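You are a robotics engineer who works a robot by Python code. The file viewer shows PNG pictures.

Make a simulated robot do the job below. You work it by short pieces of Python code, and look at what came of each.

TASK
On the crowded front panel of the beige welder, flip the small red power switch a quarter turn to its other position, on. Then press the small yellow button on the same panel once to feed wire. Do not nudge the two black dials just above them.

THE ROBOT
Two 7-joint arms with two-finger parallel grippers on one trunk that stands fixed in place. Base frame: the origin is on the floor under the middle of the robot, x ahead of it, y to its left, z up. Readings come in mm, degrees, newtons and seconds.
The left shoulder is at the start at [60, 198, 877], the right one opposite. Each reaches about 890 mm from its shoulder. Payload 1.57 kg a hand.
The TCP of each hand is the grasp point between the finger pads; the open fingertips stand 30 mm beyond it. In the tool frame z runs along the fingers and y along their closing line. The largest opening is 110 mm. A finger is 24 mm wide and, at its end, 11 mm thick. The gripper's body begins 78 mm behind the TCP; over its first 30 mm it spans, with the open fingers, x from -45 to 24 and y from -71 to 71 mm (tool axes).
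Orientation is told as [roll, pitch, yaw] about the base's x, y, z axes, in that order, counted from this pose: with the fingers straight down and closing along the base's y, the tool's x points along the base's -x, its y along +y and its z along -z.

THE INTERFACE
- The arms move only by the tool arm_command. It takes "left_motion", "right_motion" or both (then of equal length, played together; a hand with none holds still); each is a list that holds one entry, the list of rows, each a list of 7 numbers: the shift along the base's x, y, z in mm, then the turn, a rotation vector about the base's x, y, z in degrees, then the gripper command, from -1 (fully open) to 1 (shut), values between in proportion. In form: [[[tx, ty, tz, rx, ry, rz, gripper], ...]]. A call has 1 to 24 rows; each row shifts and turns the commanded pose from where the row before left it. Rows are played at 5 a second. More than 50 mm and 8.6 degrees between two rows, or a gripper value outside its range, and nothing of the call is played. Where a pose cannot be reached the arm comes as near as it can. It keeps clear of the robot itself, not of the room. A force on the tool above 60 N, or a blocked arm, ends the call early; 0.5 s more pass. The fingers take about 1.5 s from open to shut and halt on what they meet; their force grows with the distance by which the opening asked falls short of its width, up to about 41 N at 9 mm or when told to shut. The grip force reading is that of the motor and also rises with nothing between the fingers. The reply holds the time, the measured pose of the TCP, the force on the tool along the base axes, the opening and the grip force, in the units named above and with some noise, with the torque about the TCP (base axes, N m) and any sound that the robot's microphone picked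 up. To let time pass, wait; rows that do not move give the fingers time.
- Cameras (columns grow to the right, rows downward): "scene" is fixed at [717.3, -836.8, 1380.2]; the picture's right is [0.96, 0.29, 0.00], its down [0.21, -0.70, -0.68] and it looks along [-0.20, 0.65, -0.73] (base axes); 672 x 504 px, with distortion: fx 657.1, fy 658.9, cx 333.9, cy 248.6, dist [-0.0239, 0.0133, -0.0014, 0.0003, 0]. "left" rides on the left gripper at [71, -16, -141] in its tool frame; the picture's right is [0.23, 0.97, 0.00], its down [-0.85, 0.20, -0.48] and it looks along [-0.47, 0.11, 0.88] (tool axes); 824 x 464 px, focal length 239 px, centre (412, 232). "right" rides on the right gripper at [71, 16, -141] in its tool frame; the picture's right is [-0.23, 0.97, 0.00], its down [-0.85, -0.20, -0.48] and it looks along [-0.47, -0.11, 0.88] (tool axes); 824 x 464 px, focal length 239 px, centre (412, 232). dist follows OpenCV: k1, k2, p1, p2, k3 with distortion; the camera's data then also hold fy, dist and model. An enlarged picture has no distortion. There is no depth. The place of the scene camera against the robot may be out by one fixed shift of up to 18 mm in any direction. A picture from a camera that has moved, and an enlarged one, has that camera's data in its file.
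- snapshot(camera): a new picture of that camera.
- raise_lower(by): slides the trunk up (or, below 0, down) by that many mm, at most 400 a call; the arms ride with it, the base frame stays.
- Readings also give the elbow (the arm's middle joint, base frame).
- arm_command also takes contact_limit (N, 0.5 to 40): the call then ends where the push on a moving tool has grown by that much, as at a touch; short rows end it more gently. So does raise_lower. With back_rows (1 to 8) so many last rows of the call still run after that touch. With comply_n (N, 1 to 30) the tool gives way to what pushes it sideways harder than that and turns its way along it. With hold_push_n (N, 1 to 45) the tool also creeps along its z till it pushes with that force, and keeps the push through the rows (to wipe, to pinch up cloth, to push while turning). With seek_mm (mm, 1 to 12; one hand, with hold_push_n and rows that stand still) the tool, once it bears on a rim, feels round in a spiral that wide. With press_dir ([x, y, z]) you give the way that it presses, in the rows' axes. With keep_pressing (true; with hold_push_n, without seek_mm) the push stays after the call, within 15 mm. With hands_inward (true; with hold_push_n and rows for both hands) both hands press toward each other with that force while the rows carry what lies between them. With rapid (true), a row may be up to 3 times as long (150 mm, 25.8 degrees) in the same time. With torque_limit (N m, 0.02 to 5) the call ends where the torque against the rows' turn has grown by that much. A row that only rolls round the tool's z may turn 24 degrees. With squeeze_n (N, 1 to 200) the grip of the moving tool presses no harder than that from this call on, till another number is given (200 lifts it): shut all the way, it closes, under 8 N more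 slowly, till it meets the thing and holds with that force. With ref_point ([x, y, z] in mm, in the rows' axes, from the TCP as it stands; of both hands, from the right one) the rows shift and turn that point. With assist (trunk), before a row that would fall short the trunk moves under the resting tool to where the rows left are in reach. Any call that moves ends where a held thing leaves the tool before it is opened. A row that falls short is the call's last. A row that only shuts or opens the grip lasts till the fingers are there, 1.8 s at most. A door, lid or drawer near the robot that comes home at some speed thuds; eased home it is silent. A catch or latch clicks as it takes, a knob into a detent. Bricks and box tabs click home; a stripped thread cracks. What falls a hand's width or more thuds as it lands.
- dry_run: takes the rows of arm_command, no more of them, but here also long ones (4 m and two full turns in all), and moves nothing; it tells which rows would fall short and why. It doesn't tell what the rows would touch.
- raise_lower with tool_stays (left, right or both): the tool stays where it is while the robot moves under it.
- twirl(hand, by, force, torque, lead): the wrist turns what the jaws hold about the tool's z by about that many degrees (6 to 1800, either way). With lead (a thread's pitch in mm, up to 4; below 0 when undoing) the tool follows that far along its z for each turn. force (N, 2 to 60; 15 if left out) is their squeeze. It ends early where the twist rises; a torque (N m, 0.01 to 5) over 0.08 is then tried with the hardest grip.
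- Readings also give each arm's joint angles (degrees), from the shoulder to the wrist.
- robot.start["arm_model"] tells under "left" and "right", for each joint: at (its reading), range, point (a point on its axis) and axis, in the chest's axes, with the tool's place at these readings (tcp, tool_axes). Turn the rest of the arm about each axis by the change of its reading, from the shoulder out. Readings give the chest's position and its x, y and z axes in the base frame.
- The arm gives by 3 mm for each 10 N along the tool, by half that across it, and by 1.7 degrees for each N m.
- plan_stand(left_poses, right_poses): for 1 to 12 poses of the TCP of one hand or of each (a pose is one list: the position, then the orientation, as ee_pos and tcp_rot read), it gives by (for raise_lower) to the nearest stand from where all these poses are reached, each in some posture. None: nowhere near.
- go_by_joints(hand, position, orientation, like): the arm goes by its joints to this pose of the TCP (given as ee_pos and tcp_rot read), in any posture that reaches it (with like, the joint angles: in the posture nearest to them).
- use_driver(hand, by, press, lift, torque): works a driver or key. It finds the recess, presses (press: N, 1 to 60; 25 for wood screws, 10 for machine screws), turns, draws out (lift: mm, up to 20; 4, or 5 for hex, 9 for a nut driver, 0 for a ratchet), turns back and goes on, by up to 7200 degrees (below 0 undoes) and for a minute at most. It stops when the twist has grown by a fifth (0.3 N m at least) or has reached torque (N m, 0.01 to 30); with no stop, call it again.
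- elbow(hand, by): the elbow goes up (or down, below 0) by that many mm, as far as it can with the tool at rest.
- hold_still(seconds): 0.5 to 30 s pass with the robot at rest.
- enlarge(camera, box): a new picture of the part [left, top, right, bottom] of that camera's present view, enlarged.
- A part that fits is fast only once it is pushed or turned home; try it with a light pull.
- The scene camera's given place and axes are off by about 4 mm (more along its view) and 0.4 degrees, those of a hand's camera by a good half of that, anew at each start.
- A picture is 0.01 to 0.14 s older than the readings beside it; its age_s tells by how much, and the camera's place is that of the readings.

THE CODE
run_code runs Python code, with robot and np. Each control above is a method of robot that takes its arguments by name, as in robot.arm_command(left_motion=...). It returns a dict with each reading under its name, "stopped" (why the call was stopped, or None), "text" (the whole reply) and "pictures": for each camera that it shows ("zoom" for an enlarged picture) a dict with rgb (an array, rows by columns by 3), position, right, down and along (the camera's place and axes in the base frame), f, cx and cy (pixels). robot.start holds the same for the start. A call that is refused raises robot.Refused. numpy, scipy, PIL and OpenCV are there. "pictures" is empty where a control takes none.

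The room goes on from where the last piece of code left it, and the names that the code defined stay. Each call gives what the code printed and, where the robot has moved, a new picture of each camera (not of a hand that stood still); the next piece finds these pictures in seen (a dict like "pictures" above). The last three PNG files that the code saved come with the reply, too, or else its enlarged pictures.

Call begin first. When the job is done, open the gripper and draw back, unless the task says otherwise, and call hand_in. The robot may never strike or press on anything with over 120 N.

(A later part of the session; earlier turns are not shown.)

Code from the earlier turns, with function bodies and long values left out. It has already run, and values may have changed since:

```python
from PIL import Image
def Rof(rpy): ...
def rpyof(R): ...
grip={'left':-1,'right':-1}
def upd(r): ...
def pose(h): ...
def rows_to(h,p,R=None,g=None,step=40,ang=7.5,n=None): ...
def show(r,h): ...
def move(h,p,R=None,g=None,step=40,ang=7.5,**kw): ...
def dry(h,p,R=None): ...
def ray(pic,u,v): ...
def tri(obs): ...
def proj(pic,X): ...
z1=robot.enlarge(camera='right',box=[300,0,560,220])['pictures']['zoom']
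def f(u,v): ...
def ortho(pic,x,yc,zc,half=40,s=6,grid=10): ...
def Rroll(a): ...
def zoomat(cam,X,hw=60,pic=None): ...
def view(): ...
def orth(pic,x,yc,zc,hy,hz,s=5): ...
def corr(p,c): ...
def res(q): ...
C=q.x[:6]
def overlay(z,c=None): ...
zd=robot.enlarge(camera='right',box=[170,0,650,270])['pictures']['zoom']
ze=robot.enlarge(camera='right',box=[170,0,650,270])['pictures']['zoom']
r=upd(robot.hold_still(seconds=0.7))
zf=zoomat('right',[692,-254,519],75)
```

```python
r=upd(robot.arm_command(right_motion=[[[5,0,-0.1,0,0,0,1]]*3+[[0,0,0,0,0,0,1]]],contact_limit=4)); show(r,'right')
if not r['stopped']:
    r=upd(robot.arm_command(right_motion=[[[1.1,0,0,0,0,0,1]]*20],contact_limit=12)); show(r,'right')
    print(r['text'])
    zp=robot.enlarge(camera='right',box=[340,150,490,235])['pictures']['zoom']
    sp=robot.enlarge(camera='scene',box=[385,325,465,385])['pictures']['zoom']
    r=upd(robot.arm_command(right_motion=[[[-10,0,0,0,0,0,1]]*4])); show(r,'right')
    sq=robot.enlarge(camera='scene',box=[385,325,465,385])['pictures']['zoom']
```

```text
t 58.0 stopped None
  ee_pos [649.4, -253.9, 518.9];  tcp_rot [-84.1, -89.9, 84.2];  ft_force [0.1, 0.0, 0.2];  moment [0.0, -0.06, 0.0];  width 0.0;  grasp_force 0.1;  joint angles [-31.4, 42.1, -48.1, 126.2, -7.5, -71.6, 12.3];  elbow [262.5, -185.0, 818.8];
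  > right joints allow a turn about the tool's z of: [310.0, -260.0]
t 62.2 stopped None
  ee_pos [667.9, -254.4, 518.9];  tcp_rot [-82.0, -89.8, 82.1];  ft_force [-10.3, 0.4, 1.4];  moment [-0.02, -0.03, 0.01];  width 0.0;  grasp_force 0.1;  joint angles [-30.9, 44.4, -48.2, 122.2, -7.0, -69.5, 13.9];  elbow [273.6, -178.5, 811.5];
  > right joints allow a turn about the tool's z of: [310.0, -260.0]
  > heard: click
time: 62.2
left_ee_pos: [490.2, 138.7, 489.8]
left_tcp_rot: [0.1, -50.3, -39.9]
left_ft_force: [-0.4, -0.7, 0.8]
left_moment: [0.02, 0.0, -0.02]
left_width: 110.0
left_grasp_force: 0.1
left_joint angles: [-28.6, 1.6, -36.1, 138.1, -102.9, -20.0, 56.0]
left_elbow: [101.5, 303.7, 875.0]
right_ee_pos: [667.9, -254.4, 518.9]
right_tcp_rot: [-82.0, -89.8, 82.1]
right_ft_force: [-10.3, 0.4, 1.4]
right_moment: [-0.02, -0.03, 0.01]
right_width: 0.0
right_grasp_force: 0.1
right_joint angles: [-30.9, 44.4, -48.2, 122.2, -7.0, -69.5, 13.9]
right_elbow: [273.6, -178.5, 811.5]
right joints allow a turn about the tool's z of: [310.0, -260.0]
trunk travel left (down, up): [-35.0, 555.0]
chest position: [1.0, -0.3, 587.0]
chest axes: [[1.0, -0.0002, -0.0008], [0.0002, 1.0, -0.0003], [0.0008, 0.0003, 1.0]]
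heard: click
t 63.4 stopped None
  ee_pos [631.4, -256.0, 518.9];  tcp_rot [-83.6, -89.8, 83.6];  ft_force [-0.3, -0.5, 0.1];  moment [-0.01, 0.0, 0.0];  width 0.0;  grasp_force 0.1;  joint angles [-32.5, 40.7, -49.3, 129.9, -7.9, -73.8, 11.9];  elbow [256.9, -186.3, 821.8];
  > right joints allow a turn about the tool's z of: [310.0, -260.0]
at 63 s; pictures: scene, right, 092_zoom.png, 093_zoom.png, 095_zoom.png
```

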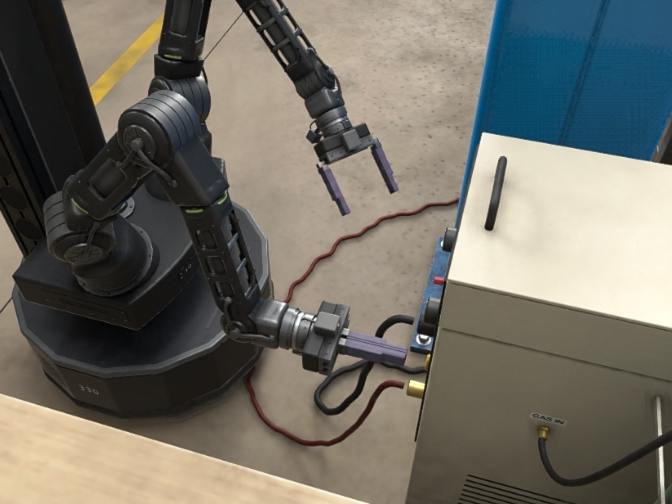

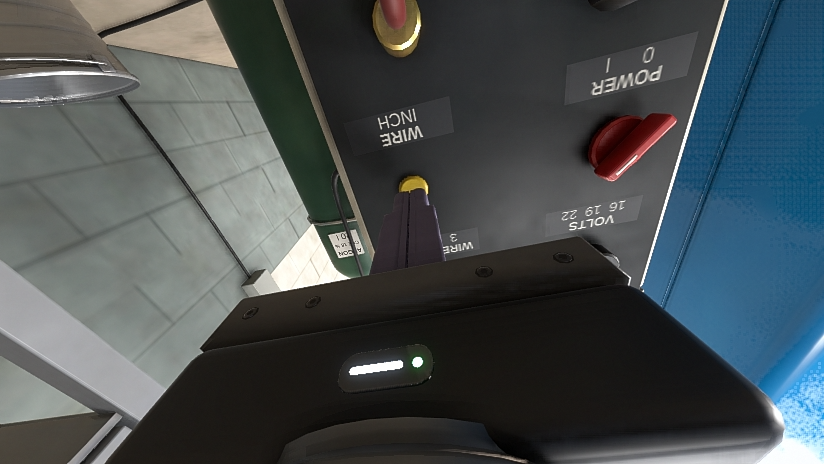

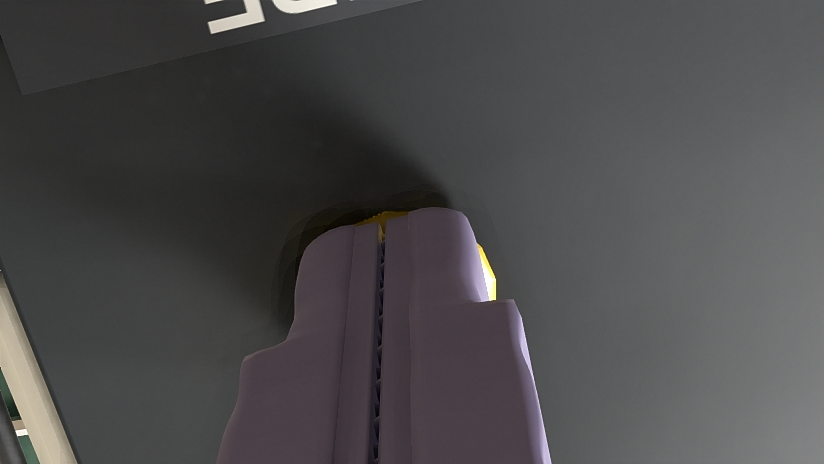

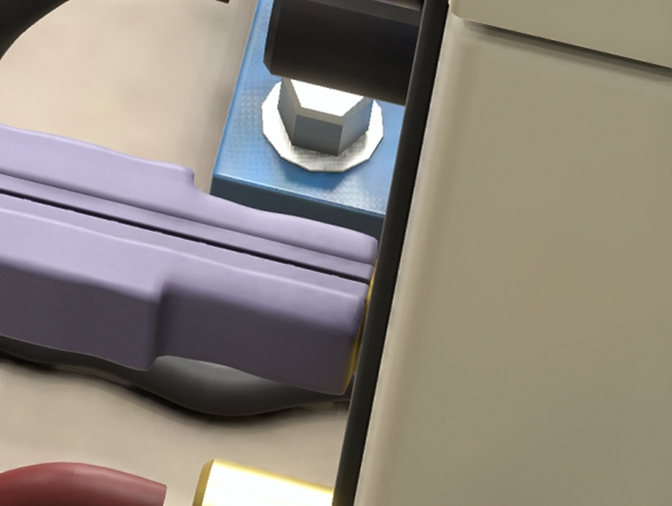

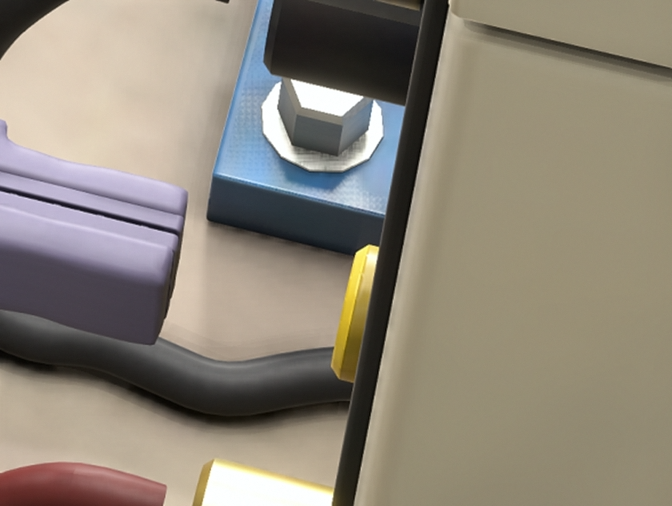

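```python
r=move('right',[590,-235,540],Rof([0,-85,0]),step=20,ang=5)
r=move('right',[555,-190,660],Rof([0,-72,0]),g=-1,step=20,ang=4)
r=upd(robot.hold_still(seconds=2)); show(r,'right')
zg=robot.enlarge(camera='right',box=[170,0,650,270])['pictures']['zoom']
Image.fromarray(zg['rgb']).rotate(180).save('a.png')
Image.fromarray(np.vstack([np.hstack([ortho(corr(p,C),x,y,z,s=4) for x,y,z in ((680,-95,626),(680,-245,626),(674,-84.5,518.5))]) for p in (z1,zg)])).save('b.png')
```

```text
t 64.4 stopped None
  ee_pos [589.9, -233.5, 540.3];  tcp_rot [-2.0, -85.1, 2.0];  ft_force [-0.8, 0.7, -0.4];  moment [0.01, -0.04, 0.01];  width 0.0;  grasp_force 0.0;  joint angles [-43.8, 28.8, -54.7, 139.7, -7.5, -65.3, 5.6];  elbow [202.4, -200.7, 861.5];
  > right joints allow a turn about the tool's z of: [190.0, -270.0]
t 66.2 stopped None
  ee_pos [556.9, -190.4, 659.1];  tcp_rot [-0.2, -72.0, 0.2];  ft_force [0.6, 0.2, 0.5];  moment [-0.01, 0.0, 0.0];  width 110.1;  grasp_force 0.0;  joint angles [-60.7, -14.5, -43.9, 137.1, 51.3, -33.6, -70.4];  elbow [55.8, -358.0, 852.3];
  > right joints allow a turn about the tool's z of: [280.0, -110.0]
t 68.2 stopped None
  ee_pos [557.0, -190.7, 658.7];  tcp_rot [-0.2, -72.1, 0.3];  ft_force [0.3, -1.4, 0.5];  moment [-0.03, -0.02, 0.02];  width 110.1;  grasp_force 0.1;  joint angles [-60.7, -14.5, -44.1, 137.2, 51.0, -33.7, -70.1];  elbow [59.4, -356.9, 855.6];
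at 68 s; pictures: scene, right, a.png, b.png
```

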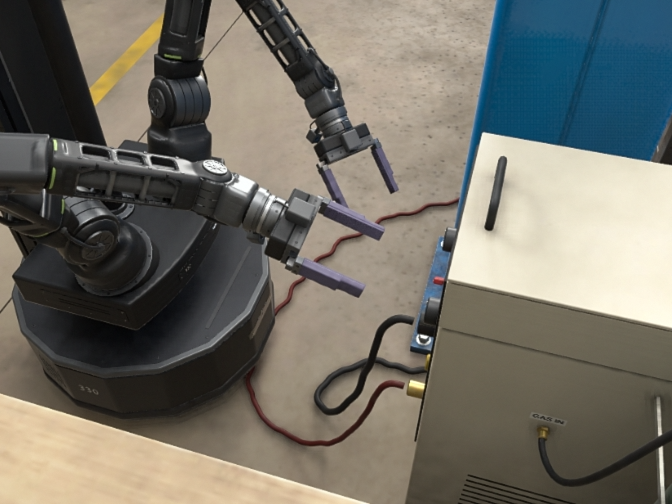

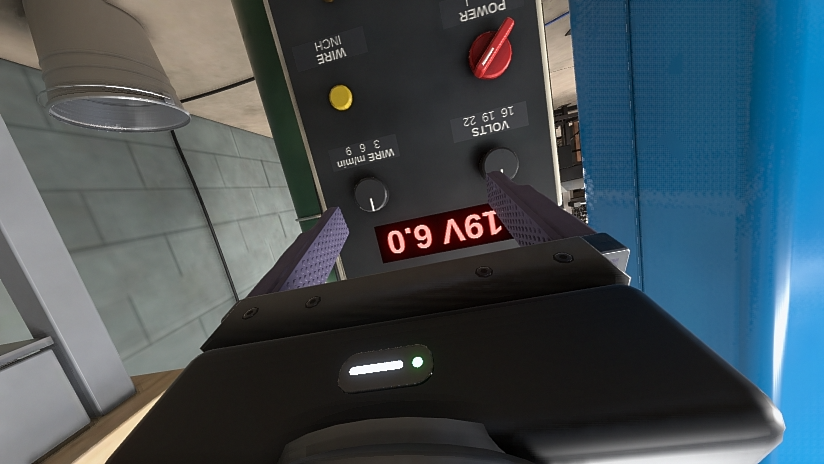

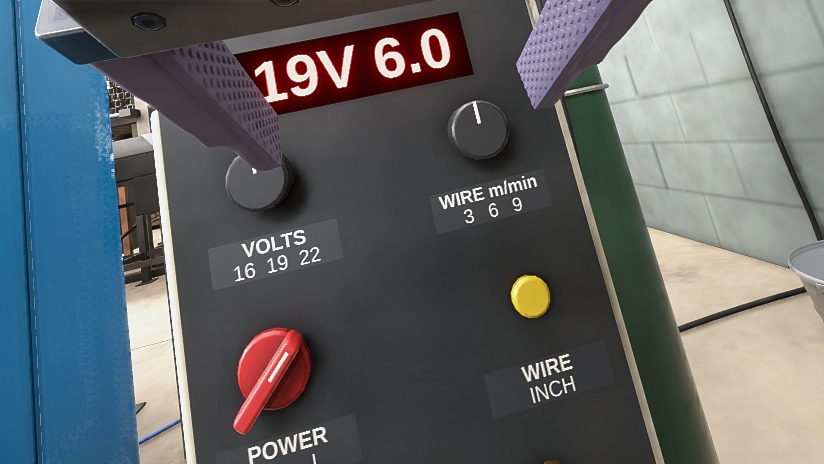

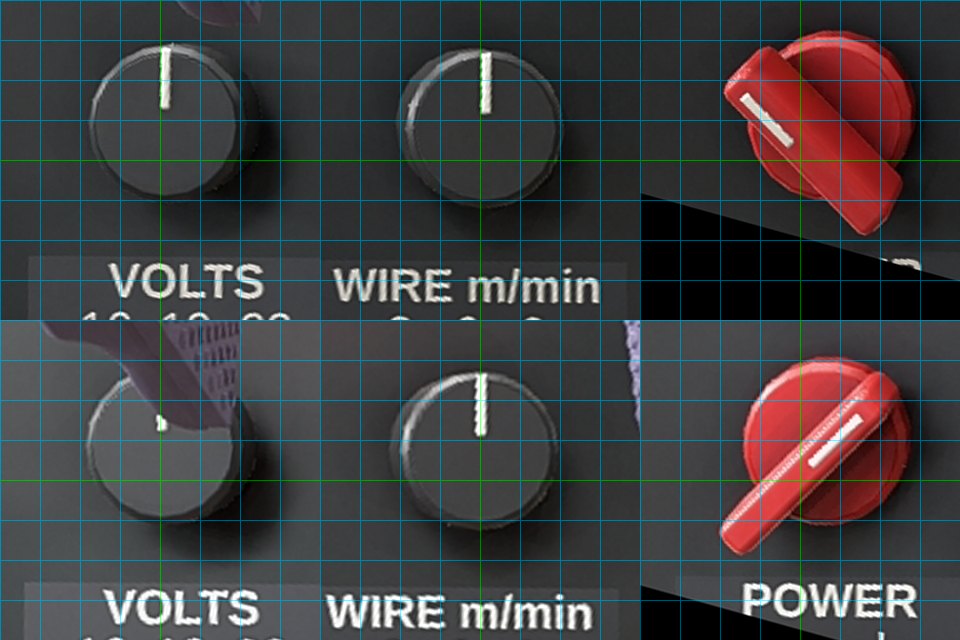

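Request:
hand_in()

```text
Handed in.
```

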